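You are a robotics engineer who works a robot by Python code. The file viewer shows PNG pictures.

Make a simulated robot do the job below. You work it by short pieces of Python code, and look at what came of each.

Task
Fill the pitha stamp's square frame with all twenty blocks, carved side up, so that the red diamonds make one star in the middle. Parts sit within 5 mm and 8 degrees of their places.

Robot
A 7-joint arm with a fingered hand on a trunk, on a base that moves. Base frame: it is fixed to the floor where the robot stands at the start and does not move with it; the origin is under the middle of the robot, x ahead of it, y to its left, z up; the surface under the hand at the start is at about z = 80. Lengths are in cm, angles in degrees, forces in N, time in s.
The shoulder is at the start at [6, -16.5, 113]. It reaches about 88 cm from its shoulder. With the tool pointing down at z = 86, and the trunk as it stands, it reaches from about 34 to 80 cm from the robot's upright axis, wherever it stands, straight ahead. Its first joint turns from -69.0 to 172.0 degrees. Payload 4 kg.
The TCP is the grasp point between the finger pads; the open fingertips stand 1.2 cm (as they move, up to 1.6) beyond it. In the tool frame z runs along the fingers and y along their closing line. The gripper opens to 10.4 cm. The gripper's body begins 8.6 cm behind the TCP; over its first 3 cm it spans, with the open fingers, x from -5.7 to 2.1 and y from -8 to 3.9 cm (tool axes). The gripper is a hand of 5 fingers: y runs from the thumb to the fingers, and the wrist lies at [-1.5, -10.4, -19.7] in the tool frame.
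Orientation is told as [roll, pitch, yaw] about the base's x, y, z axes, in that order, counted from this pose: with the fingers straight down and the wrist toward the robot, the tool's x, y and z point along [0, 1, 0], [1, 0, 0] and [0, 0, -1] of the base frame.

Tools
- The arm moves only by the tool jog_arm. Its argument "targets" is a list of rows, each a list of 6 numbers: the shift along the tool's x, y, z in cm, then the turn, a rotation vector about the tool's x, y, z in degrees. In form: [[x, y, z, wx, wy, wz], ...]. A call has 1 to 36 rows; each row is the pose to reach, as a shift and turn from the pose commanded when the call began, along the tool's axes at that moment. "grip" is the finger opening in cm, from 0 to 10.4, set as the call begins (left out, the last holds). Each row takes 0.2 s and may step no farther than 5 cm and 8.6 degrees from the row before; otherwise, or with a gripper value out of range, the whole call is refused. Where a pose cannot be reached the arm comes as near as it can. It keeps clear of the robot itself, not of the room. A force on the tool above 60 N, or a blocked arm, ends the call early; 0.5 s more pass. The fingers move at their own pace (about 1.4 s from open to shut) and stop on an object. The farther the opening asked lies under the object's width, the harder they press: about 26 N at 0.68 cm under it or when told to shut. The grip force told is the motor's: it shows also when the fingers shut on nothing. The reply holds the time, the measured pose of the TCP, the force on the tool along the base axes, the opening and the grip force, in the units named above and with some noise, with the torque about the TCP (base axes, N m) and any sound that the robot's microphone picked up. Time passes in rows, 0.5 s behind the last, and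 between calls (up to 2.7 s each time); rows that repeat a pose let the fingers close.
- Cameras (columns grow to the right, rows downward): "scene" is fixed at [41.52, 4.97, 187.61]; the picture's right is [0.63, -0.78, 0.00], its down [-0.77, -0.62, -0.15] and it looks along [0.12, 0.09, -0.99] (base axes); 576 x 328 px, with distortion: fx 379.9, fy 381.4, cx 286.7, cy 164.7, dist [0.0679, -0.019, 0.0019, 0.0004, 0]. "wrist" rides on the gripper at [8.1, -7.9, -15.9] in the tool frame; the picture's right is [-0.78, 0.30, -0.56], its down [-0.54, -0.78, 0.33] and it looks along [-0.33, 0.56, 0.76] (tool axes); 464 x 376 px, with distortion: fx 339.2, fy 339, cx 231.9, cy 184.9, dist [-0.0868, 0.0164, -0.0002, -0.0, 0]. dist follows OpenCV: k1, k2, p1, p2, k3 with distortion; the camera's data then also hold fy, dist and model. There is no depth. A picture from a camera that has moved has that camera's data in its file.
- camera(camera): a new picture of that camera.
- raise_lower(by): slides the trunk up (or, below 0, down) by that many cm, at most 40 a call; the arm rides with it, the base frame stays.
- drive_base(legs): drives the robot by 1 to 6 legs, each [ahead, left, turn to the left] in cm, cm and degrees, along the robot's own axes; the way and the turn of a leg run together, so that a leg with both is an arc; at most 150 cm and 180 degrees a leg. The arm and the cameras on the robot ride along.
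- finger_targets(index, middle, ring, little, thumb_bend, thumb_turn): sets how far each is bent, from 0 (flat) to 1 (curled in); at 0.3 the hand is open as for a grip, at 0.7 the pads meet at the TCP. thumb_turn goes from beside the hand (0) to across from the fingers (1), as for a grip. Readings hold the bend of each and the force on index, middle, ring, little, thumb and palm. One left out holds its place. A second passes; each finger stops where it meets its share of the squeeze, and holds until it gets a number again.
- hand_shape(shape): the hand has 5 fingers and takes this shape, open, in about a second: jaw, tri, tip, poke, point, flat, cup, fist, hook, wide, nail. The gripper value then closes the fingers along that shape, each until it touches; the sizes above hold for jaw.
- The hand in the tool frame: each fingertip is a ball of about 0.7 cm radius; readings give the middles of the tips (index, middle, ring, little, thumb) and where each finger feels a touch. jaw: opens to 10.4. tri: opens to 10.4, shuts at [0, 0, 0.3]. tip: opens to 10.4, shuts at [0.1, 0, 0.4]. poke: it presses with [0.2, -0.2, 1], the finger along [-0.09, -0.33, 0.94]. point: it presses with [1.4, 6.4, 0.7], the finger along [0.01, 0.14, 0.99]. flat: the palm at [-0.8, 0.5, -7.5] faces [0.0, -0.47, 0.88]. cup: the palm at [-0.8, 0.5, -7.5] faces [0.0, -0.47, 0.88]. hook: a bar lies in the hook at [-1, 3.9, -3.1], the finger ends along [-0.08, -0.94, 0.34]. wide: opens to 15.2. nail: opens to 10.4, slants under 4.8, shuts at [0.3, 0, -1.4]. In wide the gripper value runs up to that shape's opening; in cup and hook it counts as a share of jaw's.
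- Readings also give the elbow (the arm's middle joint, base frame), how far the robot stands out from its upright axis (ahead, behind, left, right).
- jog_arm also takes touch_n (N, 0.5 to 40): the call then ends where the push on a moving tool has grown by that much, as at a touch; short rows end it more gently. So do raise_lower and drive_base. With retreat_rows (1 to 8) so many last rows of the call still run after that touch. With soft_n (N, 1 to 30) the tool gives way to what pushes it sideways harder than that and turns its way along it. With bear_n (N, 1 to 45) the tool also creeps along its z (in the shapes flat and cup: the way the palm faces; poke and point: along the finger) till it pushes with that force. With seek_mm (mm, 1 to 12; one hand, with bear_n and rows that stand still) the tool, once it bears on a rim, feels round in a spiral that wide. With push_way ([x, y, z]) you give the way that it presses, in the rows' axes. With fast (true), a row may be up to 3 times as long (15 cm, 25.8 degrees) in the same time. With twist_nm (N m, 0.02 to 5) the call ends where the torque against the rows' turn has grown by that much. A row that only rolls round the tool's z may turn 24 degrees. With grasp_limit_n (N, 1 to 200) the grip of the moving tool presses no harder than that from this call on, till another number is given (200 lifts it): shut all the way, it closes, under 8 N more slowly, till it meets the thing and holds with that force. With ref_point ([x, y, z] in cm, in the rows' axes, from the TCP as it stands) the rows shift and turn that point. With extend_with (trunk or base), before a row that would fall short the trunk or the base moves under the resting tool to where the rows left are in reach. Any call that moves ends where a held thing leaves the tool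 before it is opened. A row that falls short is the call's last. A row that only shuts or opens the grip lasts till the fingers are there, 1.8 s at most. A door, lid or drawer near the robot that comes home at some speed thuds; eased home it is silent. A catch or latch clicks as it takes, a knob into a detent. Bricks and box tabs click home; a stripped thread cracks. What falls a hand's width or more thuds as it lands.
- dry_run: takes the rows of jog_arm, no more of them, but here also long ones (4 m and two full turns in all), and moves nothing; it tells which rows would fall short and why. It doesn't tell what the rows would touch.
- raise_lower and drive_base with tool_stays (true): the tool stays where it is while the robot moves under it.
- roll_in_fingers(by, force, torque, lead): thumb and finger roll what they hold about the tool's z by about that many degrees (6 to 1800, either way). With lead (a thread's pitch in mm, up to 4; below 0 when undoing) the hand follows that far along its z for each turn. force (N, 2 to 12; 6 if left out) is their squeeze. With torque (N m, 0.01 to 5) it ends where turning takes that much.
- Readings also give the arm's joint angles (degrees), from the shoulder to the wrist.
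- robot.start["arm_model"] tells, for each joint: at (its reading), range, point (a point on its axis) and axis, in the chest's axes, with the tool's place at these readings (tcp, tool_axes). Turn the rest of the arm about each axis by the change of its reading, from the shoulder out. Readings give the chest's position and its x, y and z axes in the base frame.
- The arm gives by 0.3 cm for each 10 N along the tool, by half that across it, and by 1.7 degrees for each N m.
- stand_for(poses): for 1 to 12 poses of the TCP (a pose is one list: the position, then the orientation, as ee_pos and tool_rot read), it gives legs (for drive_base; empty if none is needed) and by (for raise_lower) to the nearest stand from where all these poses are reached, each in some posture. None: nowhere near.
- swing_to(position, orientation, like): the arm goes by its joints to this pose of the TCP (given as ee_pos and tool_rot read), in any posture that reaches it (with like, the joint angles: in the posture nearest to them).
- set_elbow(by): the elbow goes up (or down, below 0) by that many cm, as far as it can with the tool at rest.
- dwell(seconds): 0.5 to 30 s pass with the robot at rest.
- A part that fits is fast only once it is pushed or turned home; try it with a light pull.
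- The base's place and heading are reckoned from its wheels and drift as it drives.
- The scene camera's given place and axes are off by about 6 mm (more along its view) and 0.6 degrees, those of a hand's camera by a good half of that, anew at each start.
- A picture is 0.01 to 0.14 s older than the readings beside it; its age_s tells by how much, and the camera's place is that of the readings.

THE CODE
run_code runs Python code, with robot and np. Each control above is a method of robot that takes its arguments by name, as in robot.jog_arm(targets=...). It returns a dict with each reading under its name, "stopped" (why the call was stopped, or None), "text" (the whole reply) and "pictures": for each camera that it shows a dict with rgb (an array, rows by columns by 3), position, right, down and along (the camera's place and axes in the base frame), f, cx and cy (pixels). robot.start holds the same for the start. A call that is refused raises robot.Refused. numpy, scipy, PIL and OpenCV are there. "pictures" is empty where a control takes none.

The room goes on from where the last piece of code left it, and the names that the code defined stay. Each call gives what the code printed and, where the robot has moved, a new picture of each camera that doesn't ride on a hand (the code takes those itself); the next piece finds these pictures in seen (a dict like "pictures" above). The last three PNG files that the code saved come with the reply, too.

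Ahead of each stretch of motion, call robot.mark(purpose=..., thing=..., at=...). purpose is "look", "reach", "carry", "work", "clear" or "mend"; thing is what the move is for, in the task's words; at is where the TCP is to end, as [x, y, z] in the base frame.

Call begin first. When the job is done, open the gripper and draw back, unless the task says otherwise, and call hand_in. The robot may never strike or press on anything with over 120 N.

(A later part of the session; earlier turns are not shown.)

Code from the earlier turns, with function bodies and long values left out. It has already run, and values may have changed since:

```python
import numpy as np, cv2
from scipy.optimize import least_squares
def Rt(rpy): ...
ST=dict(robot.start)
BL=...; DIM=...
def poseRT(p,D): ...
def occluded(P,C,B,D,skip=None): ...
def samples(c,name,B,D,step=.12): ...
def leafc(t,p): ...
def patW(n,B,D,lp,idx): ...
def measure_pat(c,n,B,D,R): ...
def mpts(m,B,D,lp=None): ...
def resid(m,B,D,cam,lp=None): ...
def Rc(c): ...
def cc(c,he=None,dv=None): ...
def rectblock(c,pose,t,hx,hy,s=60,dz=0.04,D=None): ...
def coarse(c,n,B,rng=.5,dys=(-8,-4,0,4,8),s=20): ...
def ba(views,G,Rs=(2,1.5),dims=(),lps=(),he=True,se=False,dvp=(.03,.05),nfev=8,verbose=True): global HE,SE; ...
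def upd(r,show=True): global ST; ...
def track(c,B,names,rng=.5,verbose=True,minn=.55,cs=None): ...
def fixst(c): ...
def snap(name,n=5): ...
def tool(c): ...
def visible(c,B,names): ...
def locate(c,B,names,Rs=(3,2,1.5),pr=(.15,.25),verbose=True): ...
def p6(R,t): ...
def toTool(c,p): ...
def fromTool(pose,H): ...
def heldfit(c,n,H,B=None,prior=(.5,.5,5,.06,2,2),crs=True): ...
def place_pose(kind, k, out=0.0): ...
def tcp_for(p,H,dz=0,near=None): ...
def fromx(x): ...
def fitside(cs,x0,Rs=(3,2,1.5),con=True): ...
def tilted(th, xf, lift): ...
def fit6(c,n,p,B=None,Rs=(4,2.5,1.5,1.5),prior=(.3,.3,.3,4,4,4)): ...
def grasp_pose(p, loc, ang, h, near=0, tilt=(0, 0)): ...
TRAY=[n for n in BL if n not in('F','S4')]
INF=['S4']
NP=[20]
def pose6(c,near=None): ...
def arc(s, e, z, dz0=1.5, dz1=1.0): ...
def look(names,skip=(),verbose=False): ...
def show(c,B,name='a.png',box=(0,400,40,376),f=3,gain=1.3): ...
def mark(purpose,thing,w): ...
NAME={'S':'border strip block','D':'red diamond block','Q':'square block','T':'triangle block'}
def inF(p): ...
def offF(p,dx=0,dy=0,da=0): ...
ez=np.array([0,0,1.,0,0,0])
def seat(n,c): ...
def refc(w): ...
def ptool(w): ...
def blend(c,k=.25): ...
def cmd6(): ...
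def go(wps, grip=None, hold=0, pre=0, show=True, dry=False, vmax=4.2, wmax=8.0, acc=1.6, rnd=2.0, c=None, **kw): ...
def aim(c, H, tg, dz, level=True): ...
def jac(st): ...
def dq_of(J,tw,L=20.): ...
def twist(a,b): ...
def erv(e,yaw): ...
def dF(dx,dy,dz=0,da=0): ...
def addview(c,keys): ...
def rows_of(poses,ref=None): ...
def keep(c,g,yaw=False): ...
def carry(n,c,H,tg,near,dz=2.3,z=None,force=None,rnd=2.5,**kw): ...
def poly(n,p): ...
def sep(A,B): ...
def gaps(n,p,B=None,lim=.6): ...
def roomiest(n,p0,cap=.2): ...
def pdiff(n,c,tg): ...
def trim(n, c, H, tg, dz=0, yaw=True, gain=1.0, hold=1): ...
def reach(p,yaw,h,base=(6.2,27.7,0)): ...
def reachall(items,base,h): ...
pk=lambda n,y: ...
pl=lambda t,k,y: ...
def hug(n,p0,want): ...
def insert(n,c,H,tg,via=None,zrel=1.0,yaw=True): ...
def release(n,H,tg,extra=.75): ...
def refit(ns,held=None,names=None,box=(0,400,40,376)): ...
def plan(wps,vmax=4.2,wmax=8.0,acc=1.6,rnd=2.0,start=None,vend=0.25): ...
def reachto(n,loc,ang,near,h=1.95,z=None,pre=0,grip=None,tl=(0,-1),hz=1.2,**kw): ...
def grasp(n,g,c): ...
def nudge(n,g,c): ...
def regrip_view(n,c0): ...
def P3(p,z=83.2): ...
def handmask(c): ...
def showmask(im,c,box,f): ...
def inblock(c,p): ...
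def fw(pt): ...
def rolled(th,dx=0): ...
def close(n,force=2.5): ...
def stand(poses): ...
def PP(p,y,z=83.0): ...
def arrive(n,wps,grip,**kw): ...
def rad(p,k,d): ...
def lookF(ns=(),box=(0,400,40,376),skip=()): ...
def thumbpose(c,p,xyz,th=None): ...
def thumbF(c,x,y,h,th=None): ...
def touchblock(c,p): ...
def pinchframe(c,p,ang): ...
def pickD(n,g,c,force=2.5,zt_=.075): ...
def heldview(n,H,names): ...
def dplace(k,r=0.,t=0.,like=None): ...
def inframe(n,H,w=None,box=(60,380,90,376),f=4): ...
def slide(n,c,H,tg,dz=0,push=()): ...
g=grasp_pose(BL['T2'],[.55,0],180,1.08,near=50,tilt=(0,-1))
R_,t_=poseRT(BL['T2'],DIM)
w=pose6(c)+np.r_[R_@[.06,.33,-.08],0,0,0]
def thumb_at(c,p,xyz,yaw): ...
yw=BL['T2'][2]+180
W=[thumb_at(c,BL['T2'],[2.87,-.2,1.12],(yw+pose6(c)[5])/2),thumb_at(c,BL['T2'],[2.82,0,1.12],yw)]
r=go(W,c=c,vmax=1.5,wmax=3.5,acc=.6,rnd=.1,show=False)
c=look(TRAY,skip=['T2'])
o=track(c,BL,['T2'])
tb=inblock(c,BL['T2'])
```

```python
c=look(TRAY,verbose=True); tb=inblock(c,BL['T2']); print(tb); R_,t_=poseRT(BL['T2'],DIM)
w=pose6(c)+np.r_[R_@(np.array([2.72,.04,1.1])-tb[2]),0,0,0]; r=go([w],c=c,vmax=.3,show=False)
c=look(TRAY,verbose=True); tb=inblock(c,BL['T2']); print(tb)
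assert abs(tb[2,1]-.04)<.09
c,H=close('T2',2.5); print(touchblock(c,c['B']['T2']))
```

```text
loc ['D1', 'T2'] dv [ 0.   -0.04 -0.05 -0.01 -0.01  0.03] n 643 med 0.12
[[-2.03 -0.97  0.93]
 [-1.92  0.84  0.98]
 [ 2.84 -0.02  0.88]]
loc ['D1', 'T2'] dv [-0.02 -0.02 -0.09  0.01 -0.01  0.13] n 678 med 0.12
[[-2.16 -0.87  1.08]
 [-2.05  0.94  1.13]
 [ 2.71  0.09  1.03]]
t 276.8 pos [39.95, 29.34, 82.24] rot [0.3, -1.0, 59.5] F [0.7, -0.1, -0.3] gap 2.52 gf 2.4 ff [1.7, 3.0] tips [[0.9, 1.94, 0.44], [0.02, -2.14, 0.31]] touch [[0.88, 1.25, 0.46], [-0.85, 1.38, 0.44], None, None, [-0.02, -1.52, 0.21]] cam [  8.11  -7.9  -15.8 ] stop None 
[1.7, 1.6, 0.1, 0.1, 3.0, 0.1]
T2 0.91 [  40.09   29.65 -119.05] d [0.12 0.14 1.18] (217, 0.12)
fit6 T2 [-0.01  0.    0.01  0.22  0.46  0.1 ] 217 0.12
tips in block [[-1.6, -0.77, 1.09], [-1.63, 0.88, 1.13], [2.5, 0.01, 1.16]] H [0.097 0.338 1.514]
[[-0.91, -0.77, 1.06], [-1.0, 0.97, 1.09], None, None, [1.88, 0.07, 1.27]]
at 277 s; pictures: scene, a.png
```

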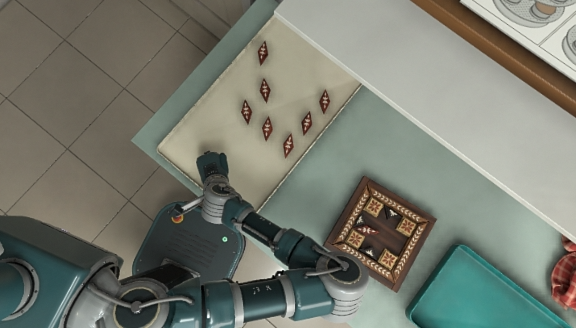

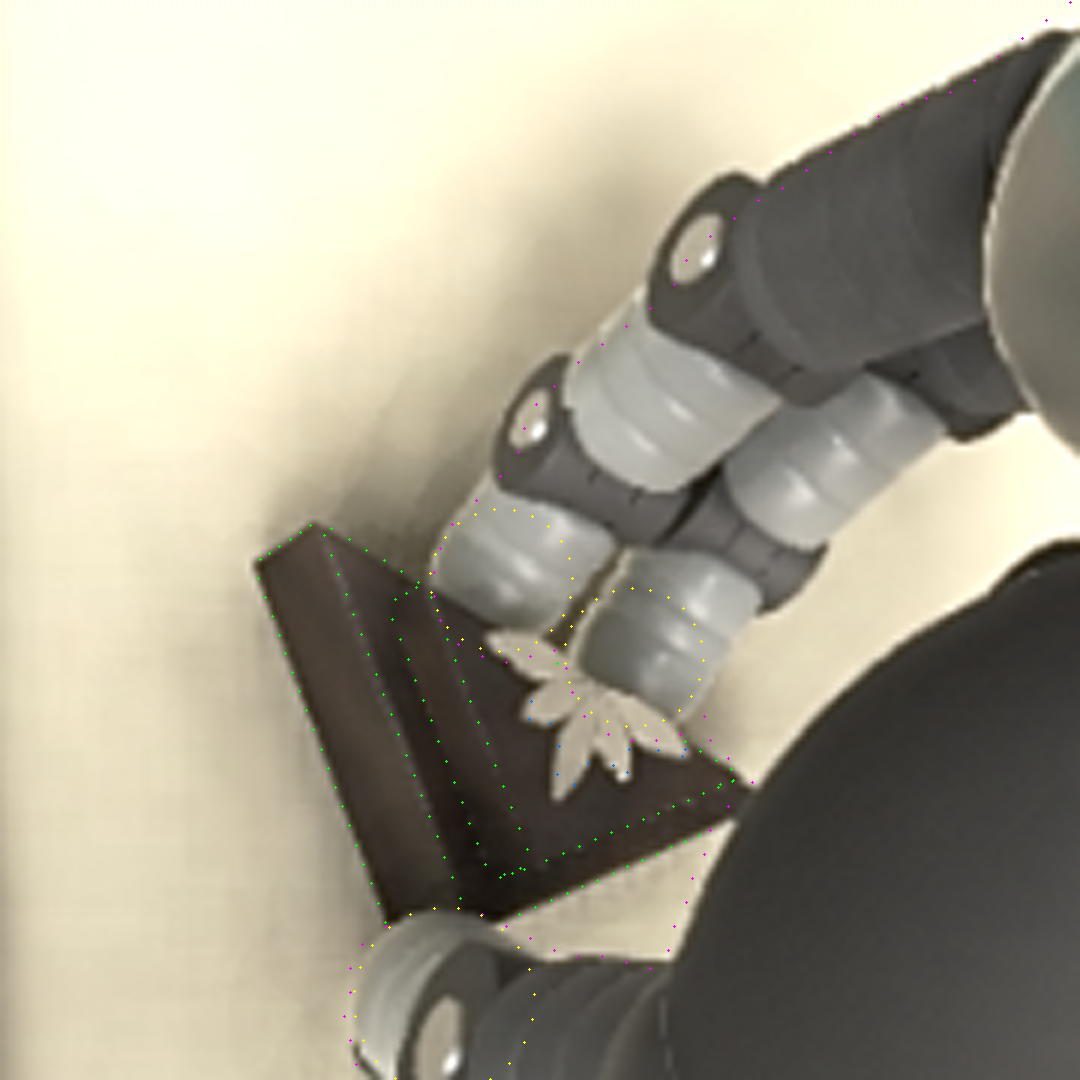

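```python
tg=offF(hug('T2',place_pose('T',3)+[0,0,-360],{'S3':.12}),.05,0); print(inF(tg),gaps('T2',tg))
ok=go(arc(cmd6(),tcp_for(tg,H,1.8,-82.5),86.0),dry=True,rnd=2.5)
if ok: c,H=carry('T2',c,H,tg,-82.5,dz=2.6,z=86.0); print(pdiff('T2',c,tg),gaps('T2',c['B']['T2']))
```

```text
[0.05, -6.23, 90.0, 0.0, 0.0, 0.0] {'S3': 0.121, 'Q2': 0.275, 'Q4': 0.259}
24 every row is in reach
t 282.2 pos [56.97, -22.66, 85.28] rot [-0.6, -0.7, -83.9] F [0.4, 0.6, 0.0] gap 2.52 gf 2.5 ff [1.7, 3.2] tips [[0.9, 1.94, 0.44], [0.02, -2.14, 0.31]] touch [[0.92, 1.36, 0.42], [-0.84, 1.38, 0.39], None, None, [-0.08, -1.47, 0.34]] cam [  8.18  -7.84 -15.86] stop None 
   rows 24 q [59.9, 85.9, -93.5, 88.7, 49.0, -71.0, 120.1] elbow [28.24, -17.97, 123.1] chest z 125.34 []
loc ['F', 'S4', 'S3', 'Q1', 'Q2', 'Q4', 'T4', 'T1', 'D8'] dv [-0.09 -0.07  0.01 -0.07 -0.15 -0.02] n 2182 med 0.15
fit6 T2 [ 0.08  0.07 -0.    0.93 -0.19  5.23] 242 0.13
score 0.58 pose [0.01, -6.24, 89.24, 2.56, -0.11, -1.15] tips [[-1.59, -0.77, 1.12], [-1.64, 0.88, 1.17], [2.5, 0.07, 1.13]] slip [ 0.031 -0.014  0.   ] [0.9 0.2 0.8]
arm err [-0.06 -0.03 -0.03 -0.15  0.23  0.01]
[0.03788519 0.01465298 0.76224387] {'S3': 0.102, 'Q2': 0.327, 'Q4': 0.208}
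at 282 s; pictures: scene, a.png
```

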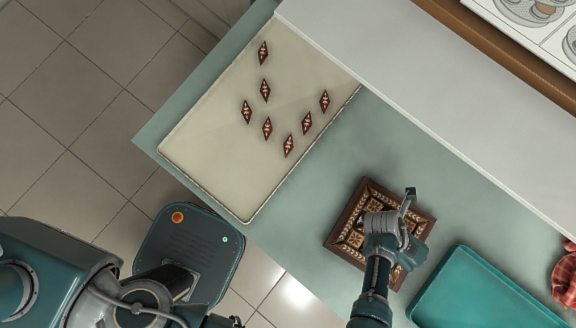

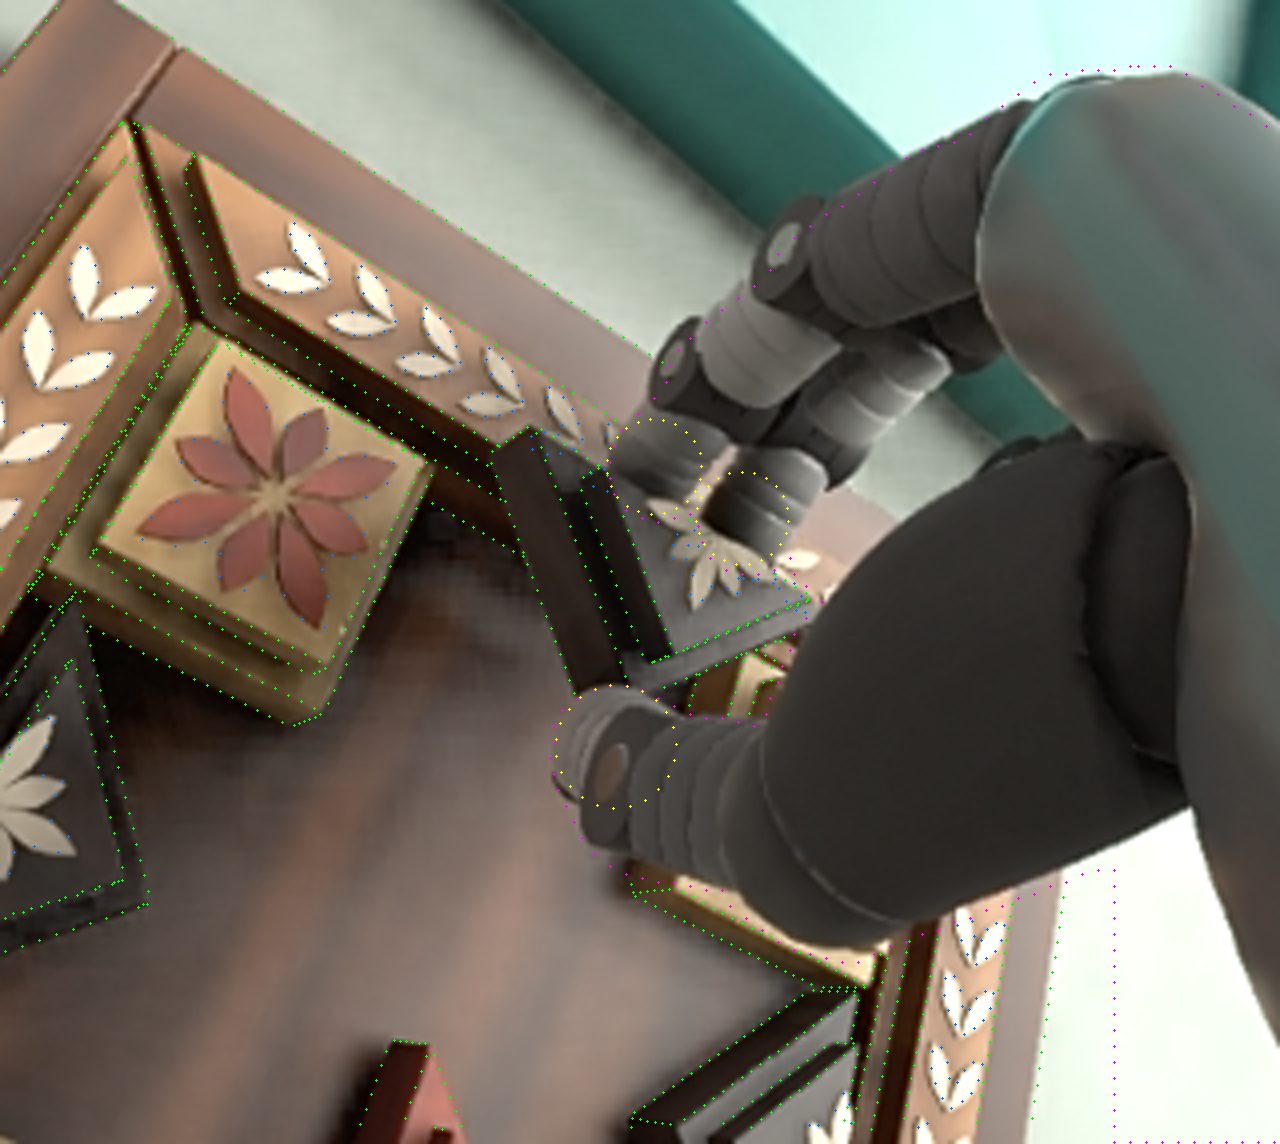

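```python
c,H=trim('T2',c,H,tg,dz=-.66,yaw=False,hold=0)
if min(gaps('T2',c['B']['T2']).values())<.06: c,H=trim('T2',c,H,tg,dz=0,yaw=False,hold=0)
mark('clear',NAME['T'],cmd6()); c=release('T2',H,tg,extra=1.25); print(ST['finger_gap'],ST['fingertips'])
```

```text
t 283.0 F [0.8, -0.6, -0.1] ff [1.6, 3.1] gap 2.52 step [ 0.04  0.01 -0.66  0.    0.    0.  ]
loc ['F', 'S4', 'S3', 'Q2', 'Q4', 'T4', 'T1'] dv [-0.06  0.07 -0.13 -0.02 -0.12  0.02] n 2051 med 0.15
fit6 T2 [ 0.04 -0.02 -0.   -0.34 -0.89  1.11] 221 0.12
score 0.64 pose [0.02, -6.29, 90.35, 1.91, -0.93, -0.65] tips [[-1.59, -0.71, 1.1], [-1.61, 0.94, 1.17], [2.52, 0.04, 1.15]] slip [0.037 0.025 0.002] [-0.4  0.9 -1.1]
arm err [-0.06 -0.04  0.01 -0.01 -0.05 -0.01]
gaps {'S3': 0.047, 'Q2': 0.296, 'Q4': 0.241} off [ 0.02  0.06 -0.35]
t 283.6 F [0.0, 0.9, -0.1] ff [1.7, 3.1] gap 2.52 step [0.02 0.06 0.   0.   0.   0.  ]
loc ['F', 'S4', 'S3', 'Q1', 'Q2', 'Q4', 'T4', 'T1'] dv [ 0.02  0.05 -0.19  0.04 -0.14  0.11] n 2122 med 0.15
fit6 T2 [ 0.05  0.04 -0.   -0.18 -0.06  5.6 ] 223 0.13
score 0.64 pose [0.16, -6.25, 89.97, 1.9, -0.91, -0.47] tips [[-1.58, -0.73, 1.1], [-1.61, 0.92, 1.17], [2.53, 0.06, 1.16]] slip [-0.002  0.009  0.004] [-0.2  0.   0.4]
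arm err [ 0.11  0.   -0.02 -0.06 -0.    0.02]
gaps {'S3': 0.104, 'Q2': 0.168, 'Q4': 0.367} off [-0.1   0.01  0.03]
fit6 T2 [ 0.05  0.03  0.03  0.25 -0.99  0.19] 299 0.08
t 284.9 landed 0.8 [0.1, -6.07, 86.74, 0.0, 0.0, 0.0] (303, 0.08) 6dof [0.15, -6.04, 86.94, 0.03, -1.01, -0.18] gaps {'S3': 0.15, 'Q2': 0.281, 'Q4': 0.255} ff [0.0, 0.0] []
2.96 [[0.9, 2.12, 0.41], [-0.8, 2.25, 0.45], [-2.46, -0.65, -5.58], [-3.62, -0.85, -6.32], [0.01, -2.4, 0.29]]
at 285 s; pictures: scene, a.png
```

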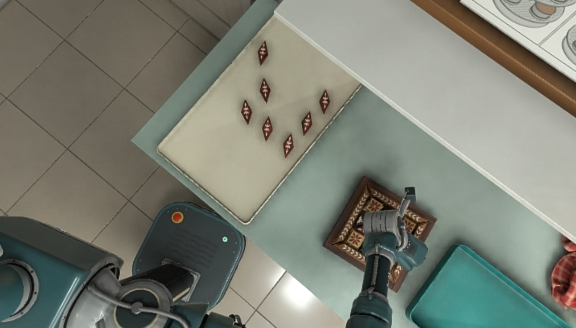

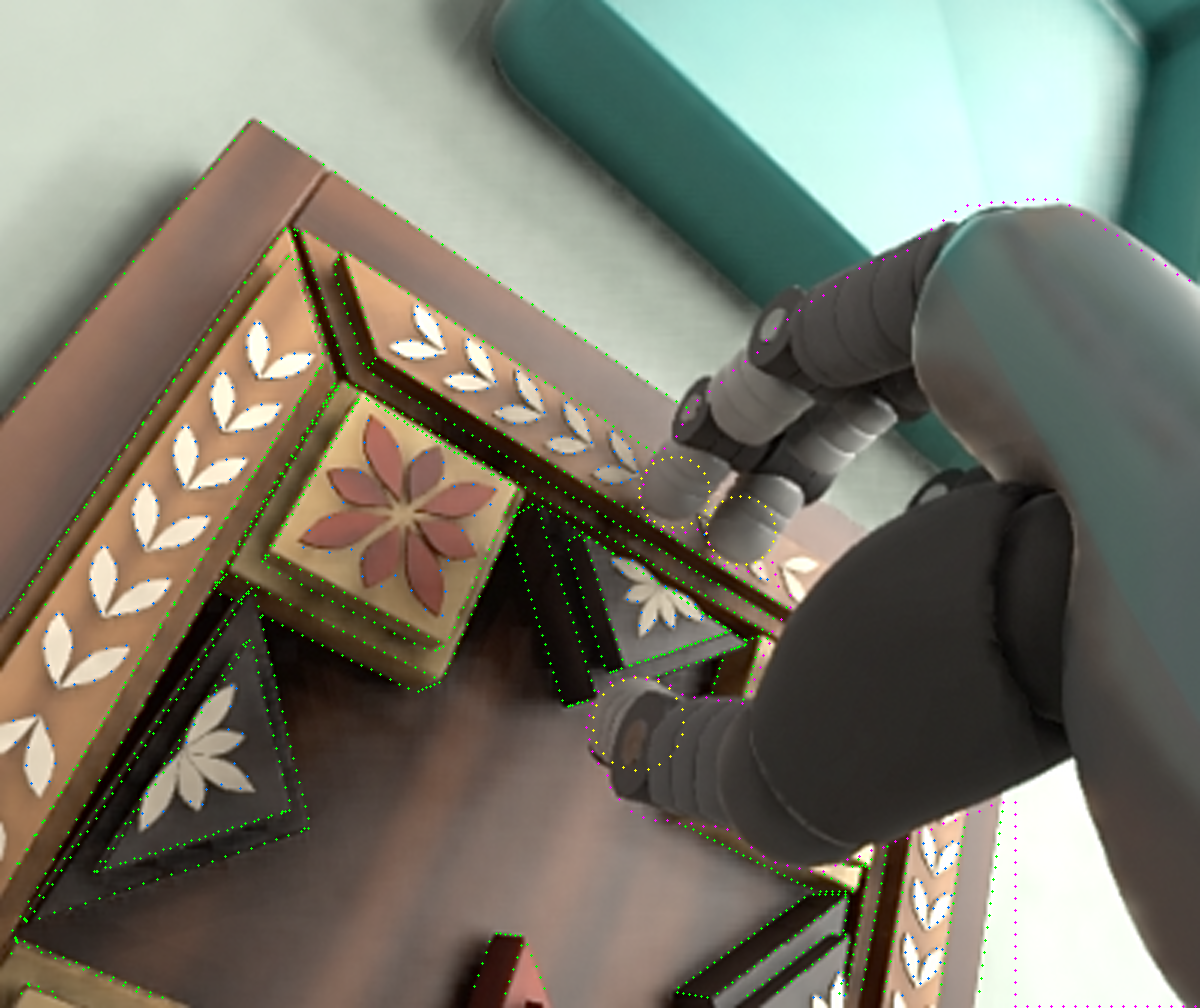

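```python
c=lookF(['T4','T1','T2','Q2','Q4'])
def layout(Bx,ks,beta=.02,x0=None):
    def ps(x): return {'D%d_'%k:dplace(k,x[3*i],x[3*i+1])+[0,0,x[3*i+2]*10] for i,k in enumerate(ks)}
    def allg(x):
        P=ps(x); A={**Bx,**P}; out={}
        for n in P:
            An=poly(n,P[n])
            for m in A:
                if m!=n and (m not in P or m>n) and np.linalg.norm(A[m][:2]-P[n][:2])<(10 if m[0]=='S' else 5.2): out[n,m]=sep(An,poly(m,A[m]))
        return out
    f=lambda x:np.r_[np.exp(-np.array(list(allg(x).values()))/.06),x*.05]
    o=least_squares(f,np.zeros(3*len(ks)),diff_step=None,jac='2-point'); return ps(o.x),{k:round(v,2) for k,v in allg(o.x).items() if v<.3}
ks=[0,1,3,4,5,6,7]; Bx={k:BL[k] for k in INF}; print({k:inF(v)[:3] for k,v in Bx.items()})
P_,G_=layout(Bx,ks); print(G_)
By=dict(Bx); By['T4']=offF(place_pose('T',0),.18,-.15); By['T1']=offF(place_pose('T',2),-.14,0); By['T2']=offF(place_pose('T',3),.12,-.15)
P2,G2=layout(By,ks); print(G2)
```

```text
loc ['F', 'S4', 'S3', 'Q1'] dv [ 0.02  0.07 -0.16  0.13 -0.09  0.01] n 1117 med 0.14
T4 0.92 [6.08, -0.15, 175.28] (350, 0.11) {'S4': 0.091, 'Q1': 0.243, 'Q2': 0.053}
T1 0.76 [-6.01, 0.03, 1.22] (155, 0.16) {'S2': 0.268, 'Q4': 0.156, 'Q3': 0.095}
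T2 0.81 [0.09, -6.06, 86.66] (297, 0.09) {'S3': 0.15, 'Q2': 0.297, 'Q4': 0.239}
Q2 0.79 [5.22, -5.19, -0.37] (481, 0.13) {'S4': 0.057, 'S3': 0.082, 'T4': 0.099, 'T2': 0.298}
Q4 -1.0 [-5.06, -5.05, -0.97] (96, 0.2) {'S3': 0.156, 'S2': 0.15, 'T1': 0.15, 'T2': 0.241}
{'S4': [8.49, -0.06, 0.0], 'S1': [-0.03, 8.43, 90.03], 'S3': [-0.01, -8.45, -90.23], 'S2': [-8.44, -0.14, 179.95], 'Q1': [5.21, 4.95, -1.56], 'Q2': [5.22, -5.19, -0.37], 'Q4': [-5.06, -5.05, -0.97], 'Q3': [-5.1, 4.99, 0.01], 'T4': [6.08, -0.15, 175.28], 'T3': [-0.23, 6.34, -89.7], 'T1': [-6.01, 0.03, 1.22], 'D8': [-1.49, 3.65, -66.34], 'T2': [0.09, -6.06, 86.66]}
{('D0_', 'S4'): np.float64(0.19), ('D0_', 'Q1'): np.float64(0.02), ('D0_', 'T4'): np.float64(0.05), ('D0_', 'D1_'): np.float64(0.05), ('D0_', 'D7_'): np.float64(0.02), ('D1_', 'S1'): np.float64(0.07), ('D1_', 'Q1'): np.float64(0.13), ('D1_', 'T3'): np.float64(0.28), ('D1_', 'D8'): np.float64(0.06), ('D3_', 'Q3'): np.float64(0.04), ('D3_', 'T1'): np.float64(0.05), ('D3_', 'D8'): np.float64(0.05), ('D3_', 'D4_'): np.float64(0.05), ('D4_', 'Q4'): np.float64(0.05), ('D4_', 'T1'): np.float64(0.07), ('D4_', 'D5_'): np.float64(0.06), ('D5_', 'Q4'): np.float64(0.09), ('D5_', 'T2'): np.float64(0.07), ('D5_', 'D6_'): np.float64(0.08), ('D6_', 'S3'): np.float64(0.17), ('D6_', 'Q2'): np.float64(0.12), ('D6_', 'T2'): np.float64(-0.0), ('D6_', 'D7_'): np.float64(-0.01), ('D7_', 'Q2'): np.float64(0.03), ('D7_', 'T4'): np.float64(-0.0)}
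{('D0_', 'S4'): np.float64(0.17), ('D0_', 'Q1'): np.float64(0.1), ('D0_', 'T4'): np.float64(0.13), ('D0_', 'D1_'): np.float64(0.13), ('D0_', 'D7_'): np.float64(0.1), ('D1_', 'S1'): np.float64(0.15), ('D1_', 'Q1'): np.float64(0.17), ('D1_', 'D8'): np.float64(0.13), ('D3_', 'S2'): np.float64(0.28), ('D3_', 'Q3'): np.float64(0.08), ('D3_', 'T1'): np.float64(0.2), ('D3_', 'D8'): np.float64(0.15), ('D3_', 'D4_'): np.float64(0.08), ('D4_', 'S2'): np.float64(0.21), ('D4_', 'Q4'): np.float64(0.08), ('D4_', 'T1'): np.float64(0.17), ('D4_', 'D5_'): np.float64(0.15), ('D5_', 'S3'): np.float64(0.22), ('D5_', 'Q4'): np.float64(0.13), ('D5_', 'T2'): np.float64(0.22), ('D5_', 'D6_'): np.float64(0.12), ('D6_', 'S3'): np.float64(0.21), ('D6_', 'Q2'): np.float64(0.19), ('D6_', 'T2'): np.float64(0.12), ('D6_', 'D7_'): np.float64(0.1), ('D7_', 'S4'): np.float64(0.2), ('D7_', 'Q2'): np.float64(0.12), ('D7_', 'T4'): np.float64(0.11)}
at 285 s; pictures: a.png
```

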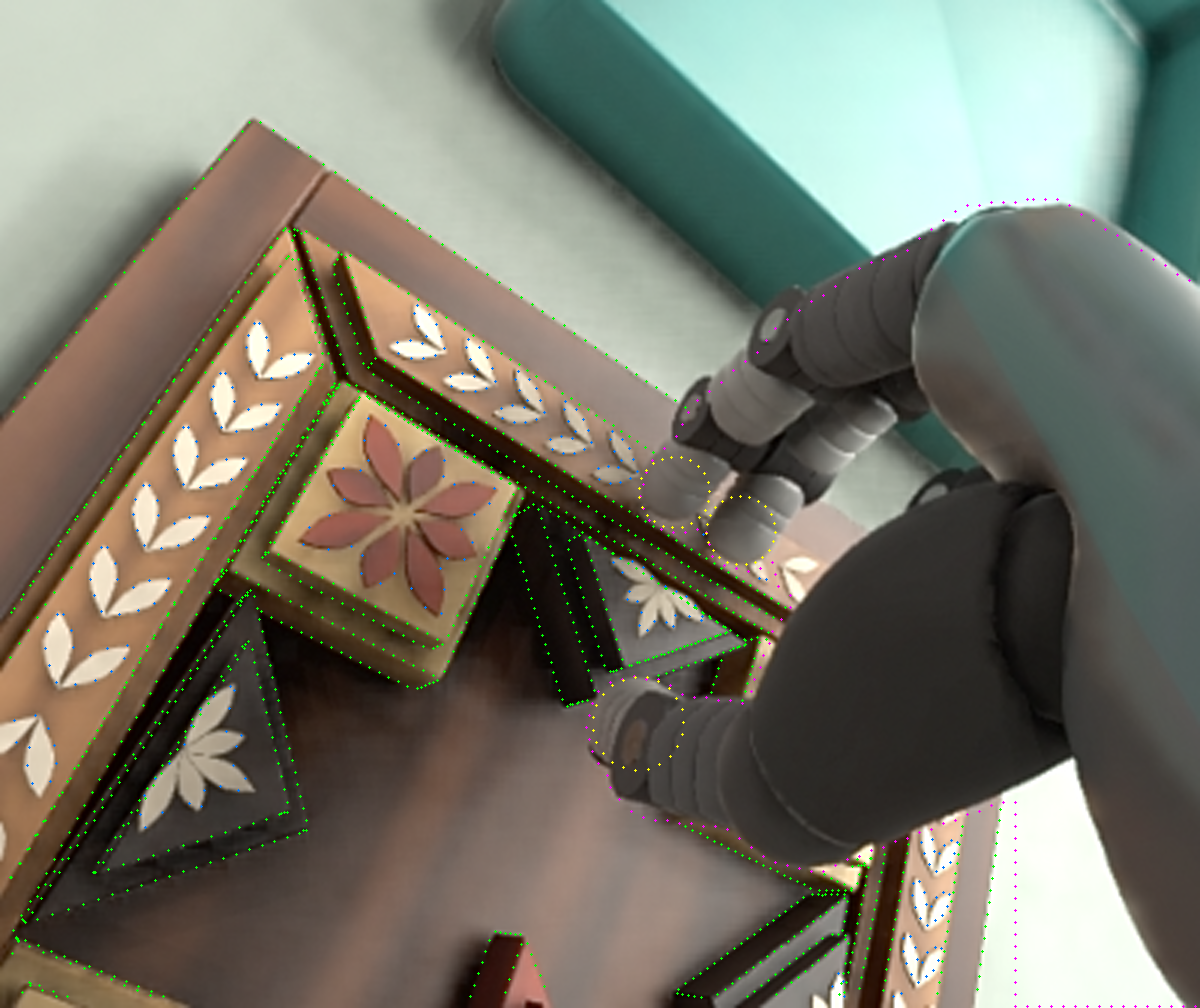

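```python
def tipF(c,x,y,h,e=None,tip=None):
    Rf,tf=poseRT(BL['F'],DIM); e=pose6(c)[3:] if e is None else np.array(e,float); tip=TIP if tip is None else tip
    return np.r_[np.r_[(tf+Rf@[x,y,0])[:2],DIM['zf']+h]-Rt(e)@np.array(tip),e]
TIP=np.array([1.4,6.3,0.]); w=tipF(c,-4.7,1.9,4.2,e=[0,0,-40]); mark('reach',NAME['Q'],w-ez*3.2)
W=arc(cmd6(),w,w[2]+.2); assert go(W+[tipF(c,5,2.5,1,e=[0,0,-40]),tipF(c,0,-3.8,1,e=[0,0,-40])],dry=True); r=go(W,rnd=1.2)
r=upd(robot.hand_shape(shape='point')); print(r['fingertips'],r['bend'])
NP[0]+=1; c=snap('P%d'%NP[0],8); B={k:BL[k] for k in ['F']+INF}; show(c,B,box=(0,464,0,376),f=2)
```

```text
14 every row is in reach
t 287.8 pos [45.52, -12.61, 85.34] rot [-0.2, 0.0, -40.0] F [-0.3, -1.1, 0.3] gap 2.96 gf 0.0 ff [0.0, 0.1] tips [[0.9, 2.12, 0.41], [0.01, -2.4, 0.29]] touch None cam [  8.1   -7.83 -15.79] stop None 
   rows 10 q [55.0, 104.7, -105.0, 123.6, 16.4, -52.1, 116.1] elbow [19.07, -20.08, 128.27] chest z 124.95 []
t 289.4 pos [45.52, -12.59, 85.35] rot [-0.2, 0.0, -40.0] F [-0.1, 0.4, -0.4] gap 9.6 gf 0.1 ff [0.1, 0.0] tips [[1.39, 6.36, -0.08], [1.73, 3.4, -2.71]] touch None cam [  8.1   -7.83 -15.78] stop None 
[[1.39, 6.36, -0.08], [-0.98, -0.77, -5.48], [-2.51, -0.99, -5.91], [-3.75, -1.0, -6.06], [1.73, 3.4, -2.71]] [0.28, 0.98, 0.97, 0.96, 1.0, 0.63]
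at 289 s; pictures: scene, a.png
```

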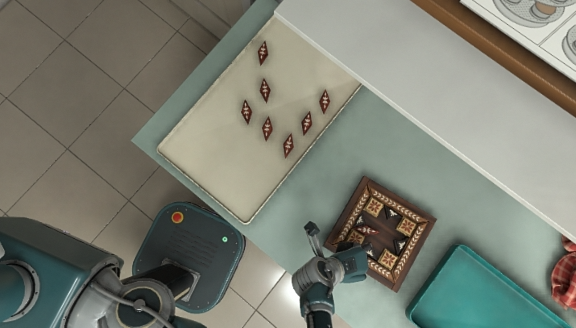

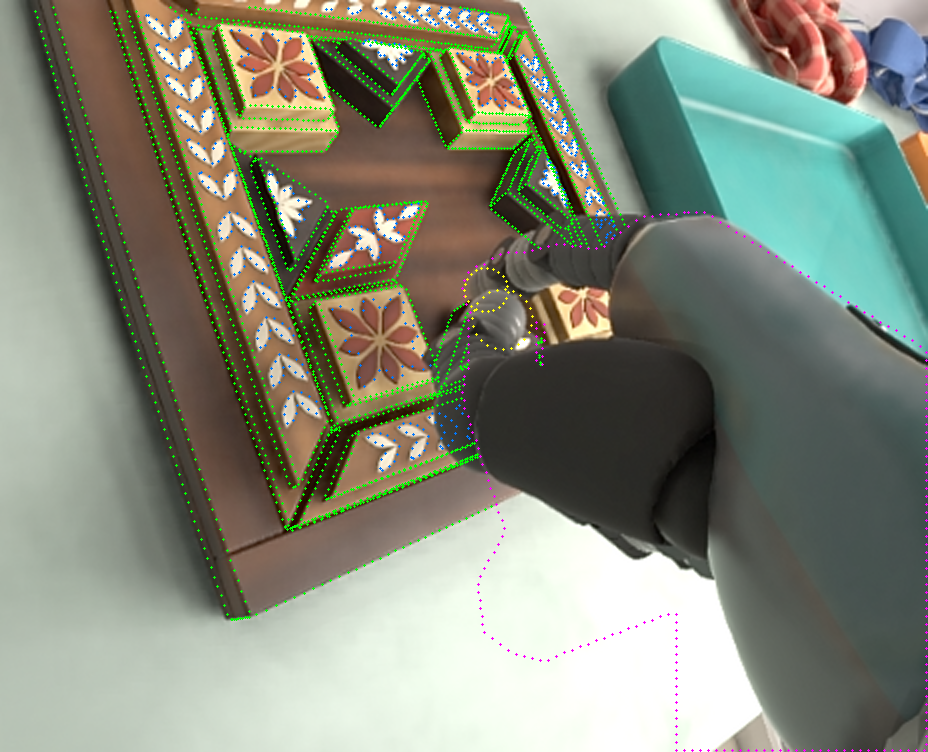

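```python
_hm=handmask
def handmask(c):
    if c['st']['shape']!='point': return _hm(c)
    m=np.zeros((376,464),np.uint8)
    cv2.fillPoly(m,[np.round(np.array([(428,400),(436,338),(462,305),(458,275),(480,250),(520,228),(600,218),(660,208),(720,210),(928,350),(928,752),(700,752),(700,590),(635,572),(555,520),(445,468)])/2).astype(np.int32)],1)
    c['mask']=cv2.dilate(m,np.ones((5,5),np.uint8))>0
TIP=np.array([1.39,6.36,-.05])
def tipnow(c):
    Rf,tf=poseRT(BL['F'],DIM); pt,Rl=tool(c); q=pt+Rl@TIP; return np.r_[((q-tf)@Rf)[:2],q[2]-DIM['zf']].round(2)
c=lookF(box=(0,360,0,330)); o=track(c,c['B'],INF,verbose=False); print({k:inF(v)[:3] for k,v in o.items()}); print(tipnow(c))
E=[0,12,-40]; W=[tipF(c,-4.65,1.85,3.6,E),tipF(c,-4.65,1.85,3.1,E)]
assert go(W+[tipF(c,5,2.5,1,E),tipF(c,0,-3.8,1,E),tipF(c,-3,-3,1,E)],c=c,dry=True,wmax=6); r=go(W,c=c,wmax=6,vmax=2,rnd=.3)
c=lookF(box=(0,360,0,330)); print(tipnow(c)); blend(c)
```

```text
loc ['F', 'S4', 'S1', 'S3', 'S2', 'Q1', 'Q2', 'Q3', 'T4', 'T3', 'D8', 'T2'] dv [ 0.04 -0.06  0.05  0.03  0.06  0.16] n 4683 med 0.16
{'S4': [8.49, -0.05, -0.02], 'S1': [-0.03, 8.43, 90.07], 'S3': [0.01, -8.48, -89.9], 'Q1': [5.2, 4.94, -0.81], 'Q2': [5.22, -5.2, -0.13], 'Q3': [-5.11, 5.02, -0.07], 'T4': [6.06, -0.17, 175.08], 'T3': [-0.11, 6.31, -89.63], 'D8': [-1.49, 3.63, -66.75], 'T2': [0.11, -6.08, 86.71]}
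[-4.75  1.83  4.12]
11 every row is in reach
t 290.9 pos [45.82, -12.7, 85.63] rot [0.3, 11.6, -40.0] F [-0.1, 0.3, 0.1] gap 9.6 gf 0.1 ff [0.0, 0.0] tips [[1.37, 6.31, 0.02], [1.85, 3.05, -2.68]] touch None cam [  8.08  -7.98 -15.97] stop None 
   rows 5 q [55.6, 105.6, -99.1, 118.0, 41.2, -45.6, 95.9] elbow [18.47, -20.43, 128.71] chest z 124.99 []
loc ['F', 'S4', 'S1', 'S3', 'S2', 'Q1', 'Q2', 'Q3', 'T4', 'T3', 'D8', 'T2'] dv [ 0.12 -0.09 -0.08  0.01  0.04  0.16] n 3984 med 0.17
[-4.57  1.81  3.22]
at 291 s; pictures: scene, a.png
```

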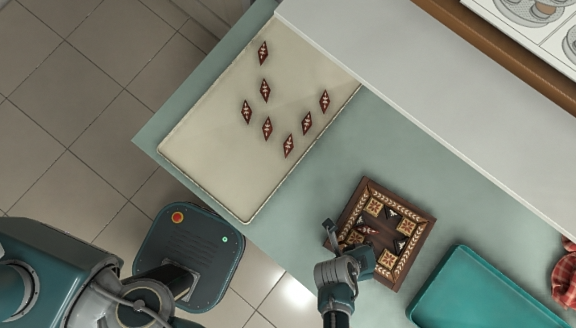

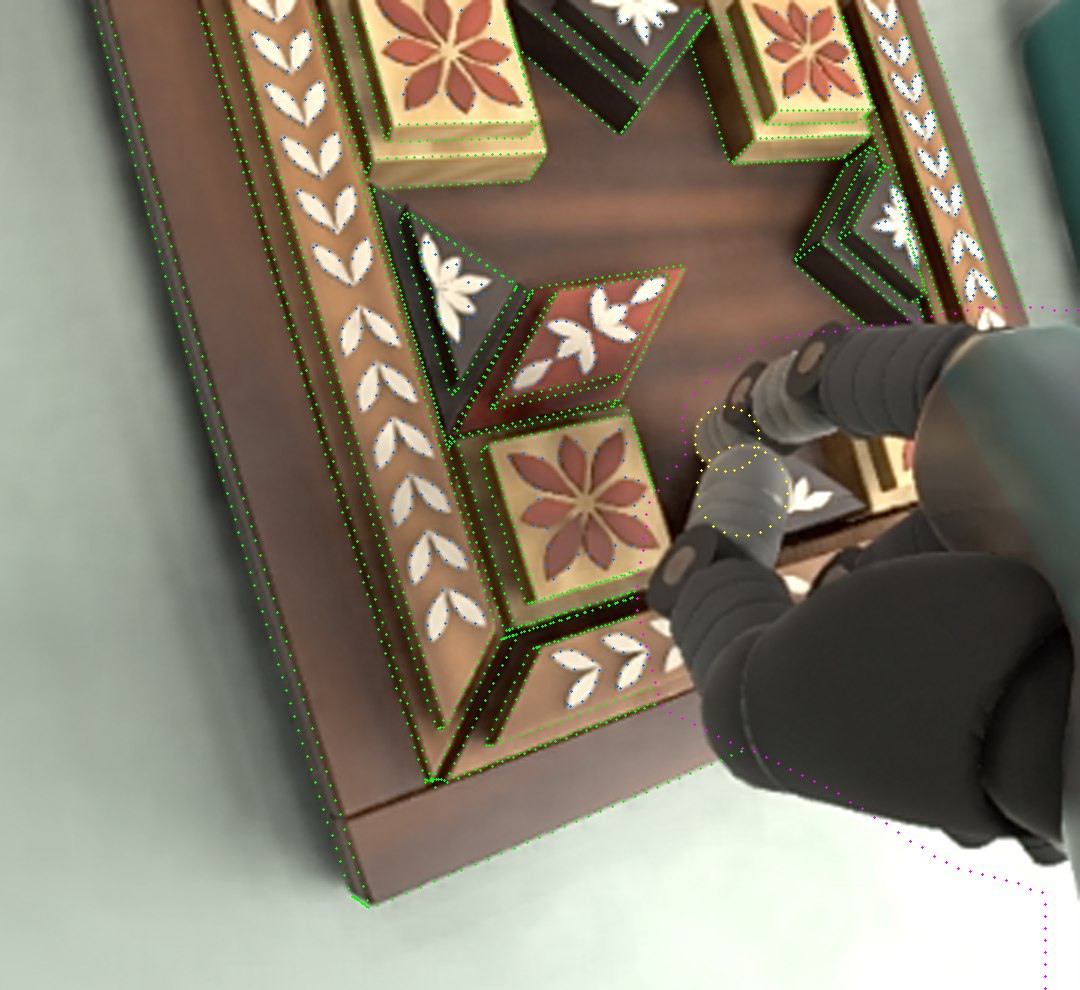

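```python
BL.update({k:o[k] for k in('Q1','Q2','Q3','T4','T3','D8','T2')})
def press(c,path,ns,thing,h=1.1):
    W=[tipF(c,p[0],p[1],p[2] if len(p)>2 else h) for p in path]; mark('work',NAME[thing],W[-1])
    r=go(W,c=c,vmax=1.3,acc=.7,rnd=.25,show=False); print('t',r['time'],'F',r['contact_force'],'ff',r['finger forces'],r.get('touch'))
    c=lookF(ns,box=(0,360,0,330)); print('tip',tipnow(c)); return c
c=press(c,[(-4.65,1.8,1.3),(-4.75,2.05),(-4.8,2.55)],['Q3'],'Q')
```

```text
t 293.1 F [-0.4, -1.2, 0.0] ff [1.7, 0.0, 0.1, 0.0, 0.0, 0.0] [[1.67, 5.92, -0.1], None, None, None, None]
loc ['F', 'S1', 'S3', 'S2', 'Q1', 'Q2', 'T4', 'T3', 'D8', 'T2'] dv [-0.01  0.03  0.05  0.11  0.03  0.01] n 2983 med 0.15
Q3 0.78 [-5.12, 5.2, 0.23] (245, 0.13) {'S1': 0.02, 'S2': 0.1, 'T3': 0.13, 'T1': 0.296, 'D8': 0.12}
tip [-4.83  2.56  0.89]
at 293 s; pictures: scene, a.png
```

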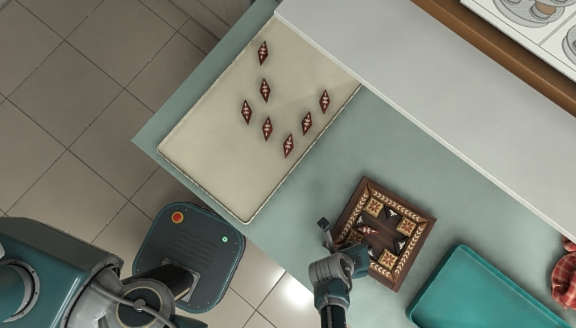

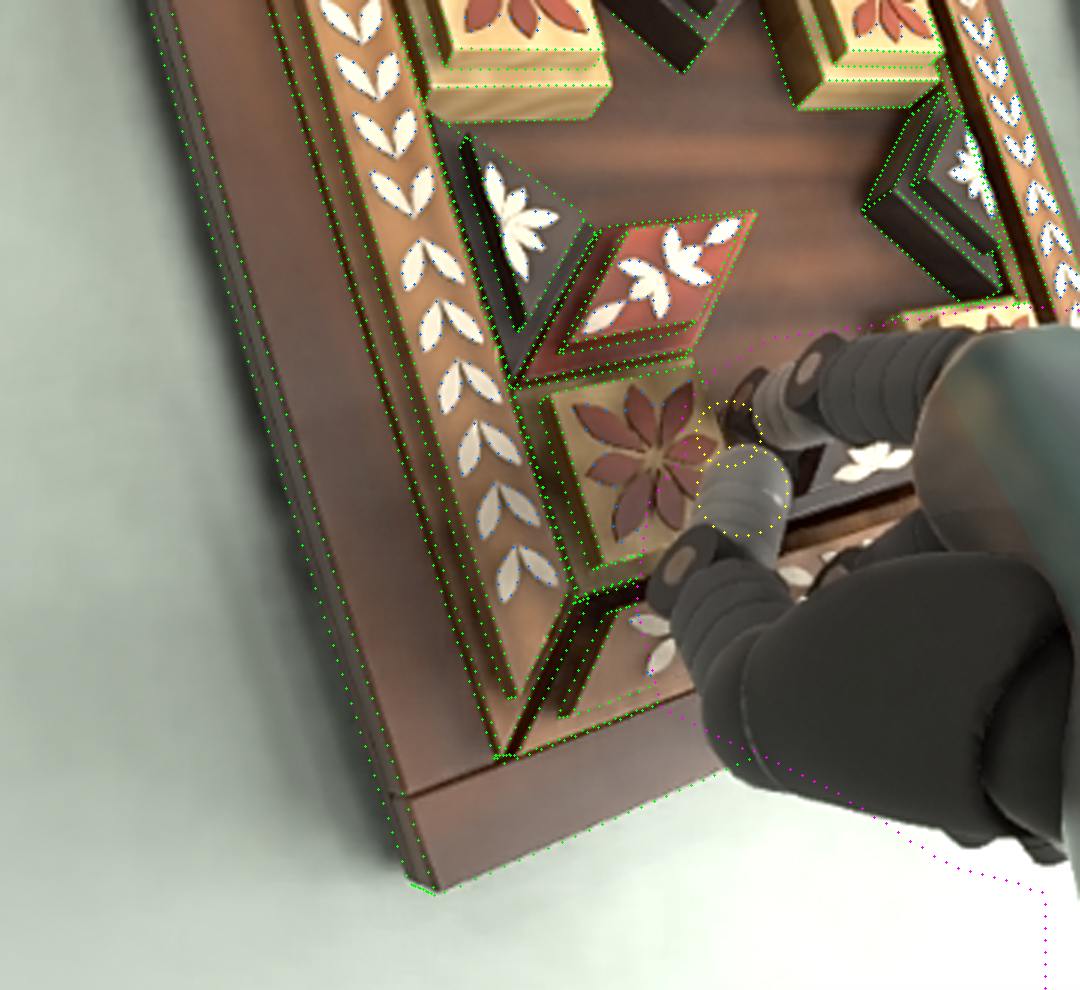

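```python
c=press(c,[(-4.55,2.0),(-3.3,1.15),(-2.95,.2),(-3.2,.07),(-3.84,.0)],['T1'],'T')
c=press(c,[(-3.1,-.2),(-2.05,-1.85),(-2.3,-2.3),(-2.76,-2.78)],['T1','Q4'],'Q')
```

```text
t 295.0 F [-0.6, -0.4, -0.2] ff [0.5, 0.0, 0.0, 0.1, 0.0, 0.1] [[0.69, 6.38, -0.09], None, None, None, None]
loc ['F', 'S1', 'S3', 'S2', 'Q1', 'Q2', 'Q3', 'T4', 'T3', 'D8', 'T2'] dv [0.01 0.04 0.02 0.04 0.05 0.16] n 3881 med 0.15
T1 -1.0 [-6.01, 0.03, 1.22] None {'S2': 0.268, 'Q4': 0.15, 'Q3': 0.296}
tip [-3.89  0.03  1.11]
t 296.5 F [0.4, 0.5, 0.8] ff [0.8, 0.0, 0.0, 0.0, 0.1, 0.0] [[0.77, 6.39, -0.05], None, None, None, None]
loc ['F', 'S4', 'S1', 'S3', 'S2', 'Q1', 'Q2', 'Q3', 'T4', 'T3', 'D8', 'T2'] dv [-0.05 -0.01  0.03  0.16  0.05  0.06] n 4508 med 0.15
T1 0.6 [-6.33, 0.36, -2.93] (84, 0.14) {'S2': -0.121, 'Q3': -0.095}
Q4 -1.0 [-5.06, -5.05, -0.97] None {'S3': 0.156, 'S2': 0.15, 'T2': 0.267}
tip [-2.64 -2.79  1.15]
at 296 s; pictures: scene, a.png
```

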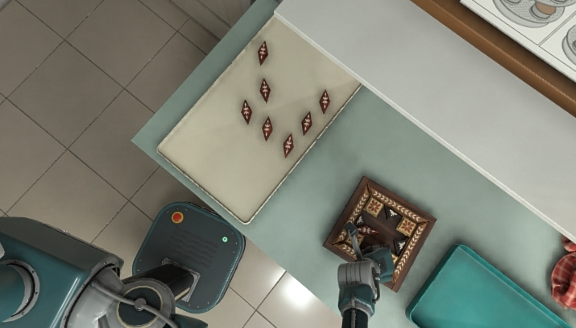

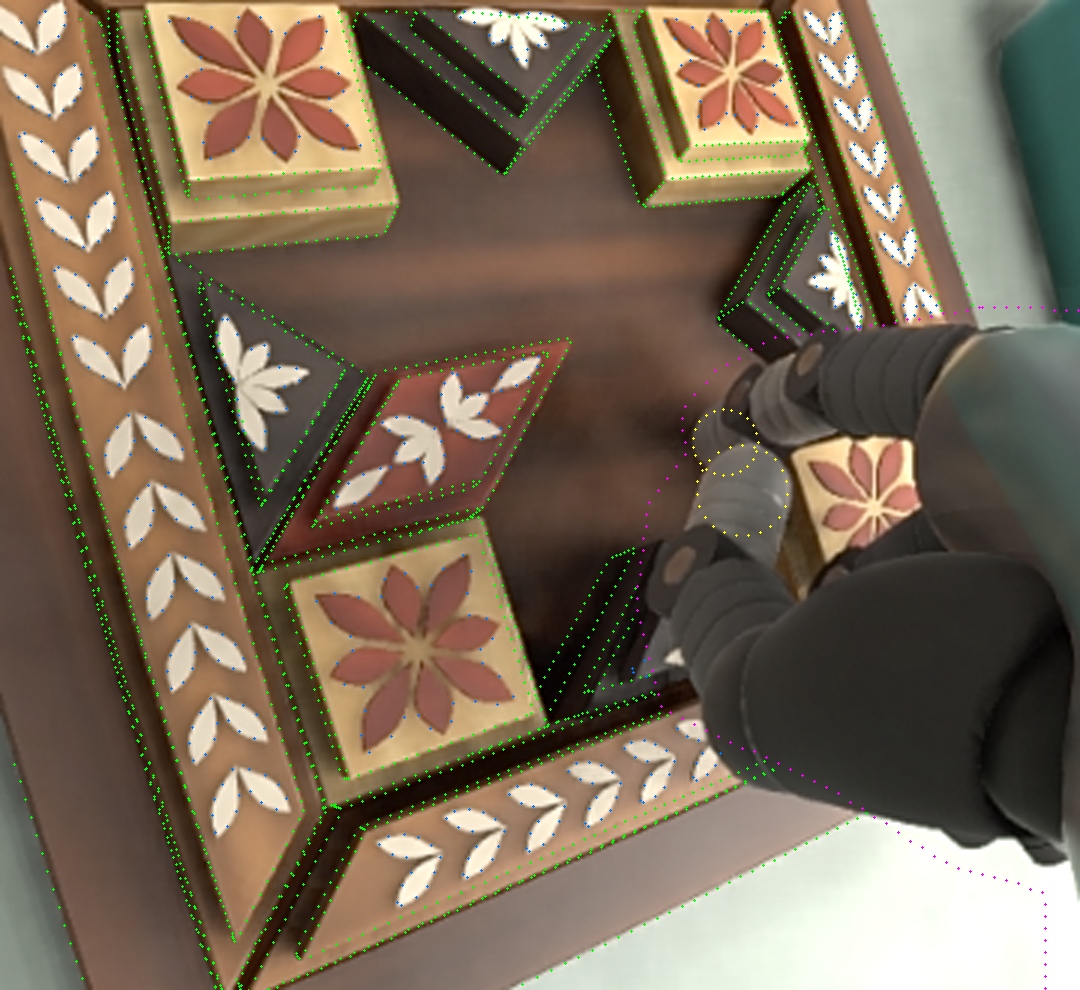

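```python
def handmask(c):
    if c['st']['shape']!='point': return _hm(c)
    m=np.zeros((376,464),np.uint8)
    cv2.fillPoly(m,[np.round(np.array([(648,575),(660,540),(685,520),(697,475),(692,430),(725,385),(760,358),(810,335),(900,325),(1000,322),(1080,320),(1392,525),(1392,1128),(1050,1128),(1050,865),(945,848),(830,790),(750,775),(705,720),(690,660),(655,612)])/3).astype(np.int32)],1)
    cv2.fillPoly(m,[np.round(np.array([(788,447),(830,438),(915,442),(917,508),(850,545),(812,592),(792,565),(790,500)])/3).astype(np.int32)],0)
    c['mask']=cv2.dilate(m,np.ones((5,5),np.uint8))>0
BL['T1']=offF(place_pose('T',2),-.15,0); BL['Q4']=offF(BL['Q4'],-.1,-.15)
c=lookF(['T1','Q4'],box=(100,360,60,300))
c=press(c,[(-2.2,-2.3),(-.6,-2.7),(.35,-3.0),(.38,-3.35),(.2,-3.85)],['T1','Q4','T2'],'T')
```

```text
loc ['F', 'S4', 'S1', 'S3', 'S2', 'Q1', 'Q2', 'Q3', 'T4', 'T3', 'D8', 'T2'] dv [-0.05 -0.01  0.04  0.16  0.06  0.06] n 4504 med 0.15
T1 0.74 [-5.92, 0.34, 7.76] (107, 0.14) {'S2': 0.049, 'Q4': 0.539, 'Q3': 0.135}
Q4 0.74 [-5.05, -5.23, 0.57] (63, 0.17) {'S3': -0.024, 'S2': 0.164, 'T2': 0.217}
t 298.1 F [-0.7, 0.5, 0.1] ff [0.5, 0.0, 0.1, 0.1, 0.1, 0.0] [[0.82, 6.74, -0.2], None, None, None, None]
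loc ['F', 'S4', 'S1', 'S3', 'S2', 'Q1', 'Q2', 'Q3', 'T4', 'T3', 'D8'] dv [ 0.05 -0.02 -0.09  0.01  0.01  0.14] n 5017 med 0.16
T1 0.7 [-6.19, 0.01, 12.91] (187, 0.25) {'S2': -0.461, 'Q4': 0.234}
Q4 -1.0 [-5.02, -5.23, -0.1] (18, 0.05) {'S3': -0.0, 'S2': 0.221, 'T1': 0.218, 'T2': 0.2}
T2 0.67 [-0.24, -6.08, 90.12] (79, 0.12) {'S3': 0.271, 'Q2': 0.57, 'Q4': -0.098}
tip [ 0.25 -3.81  1.09]
at 298 s; pictures: scene, a.png
```

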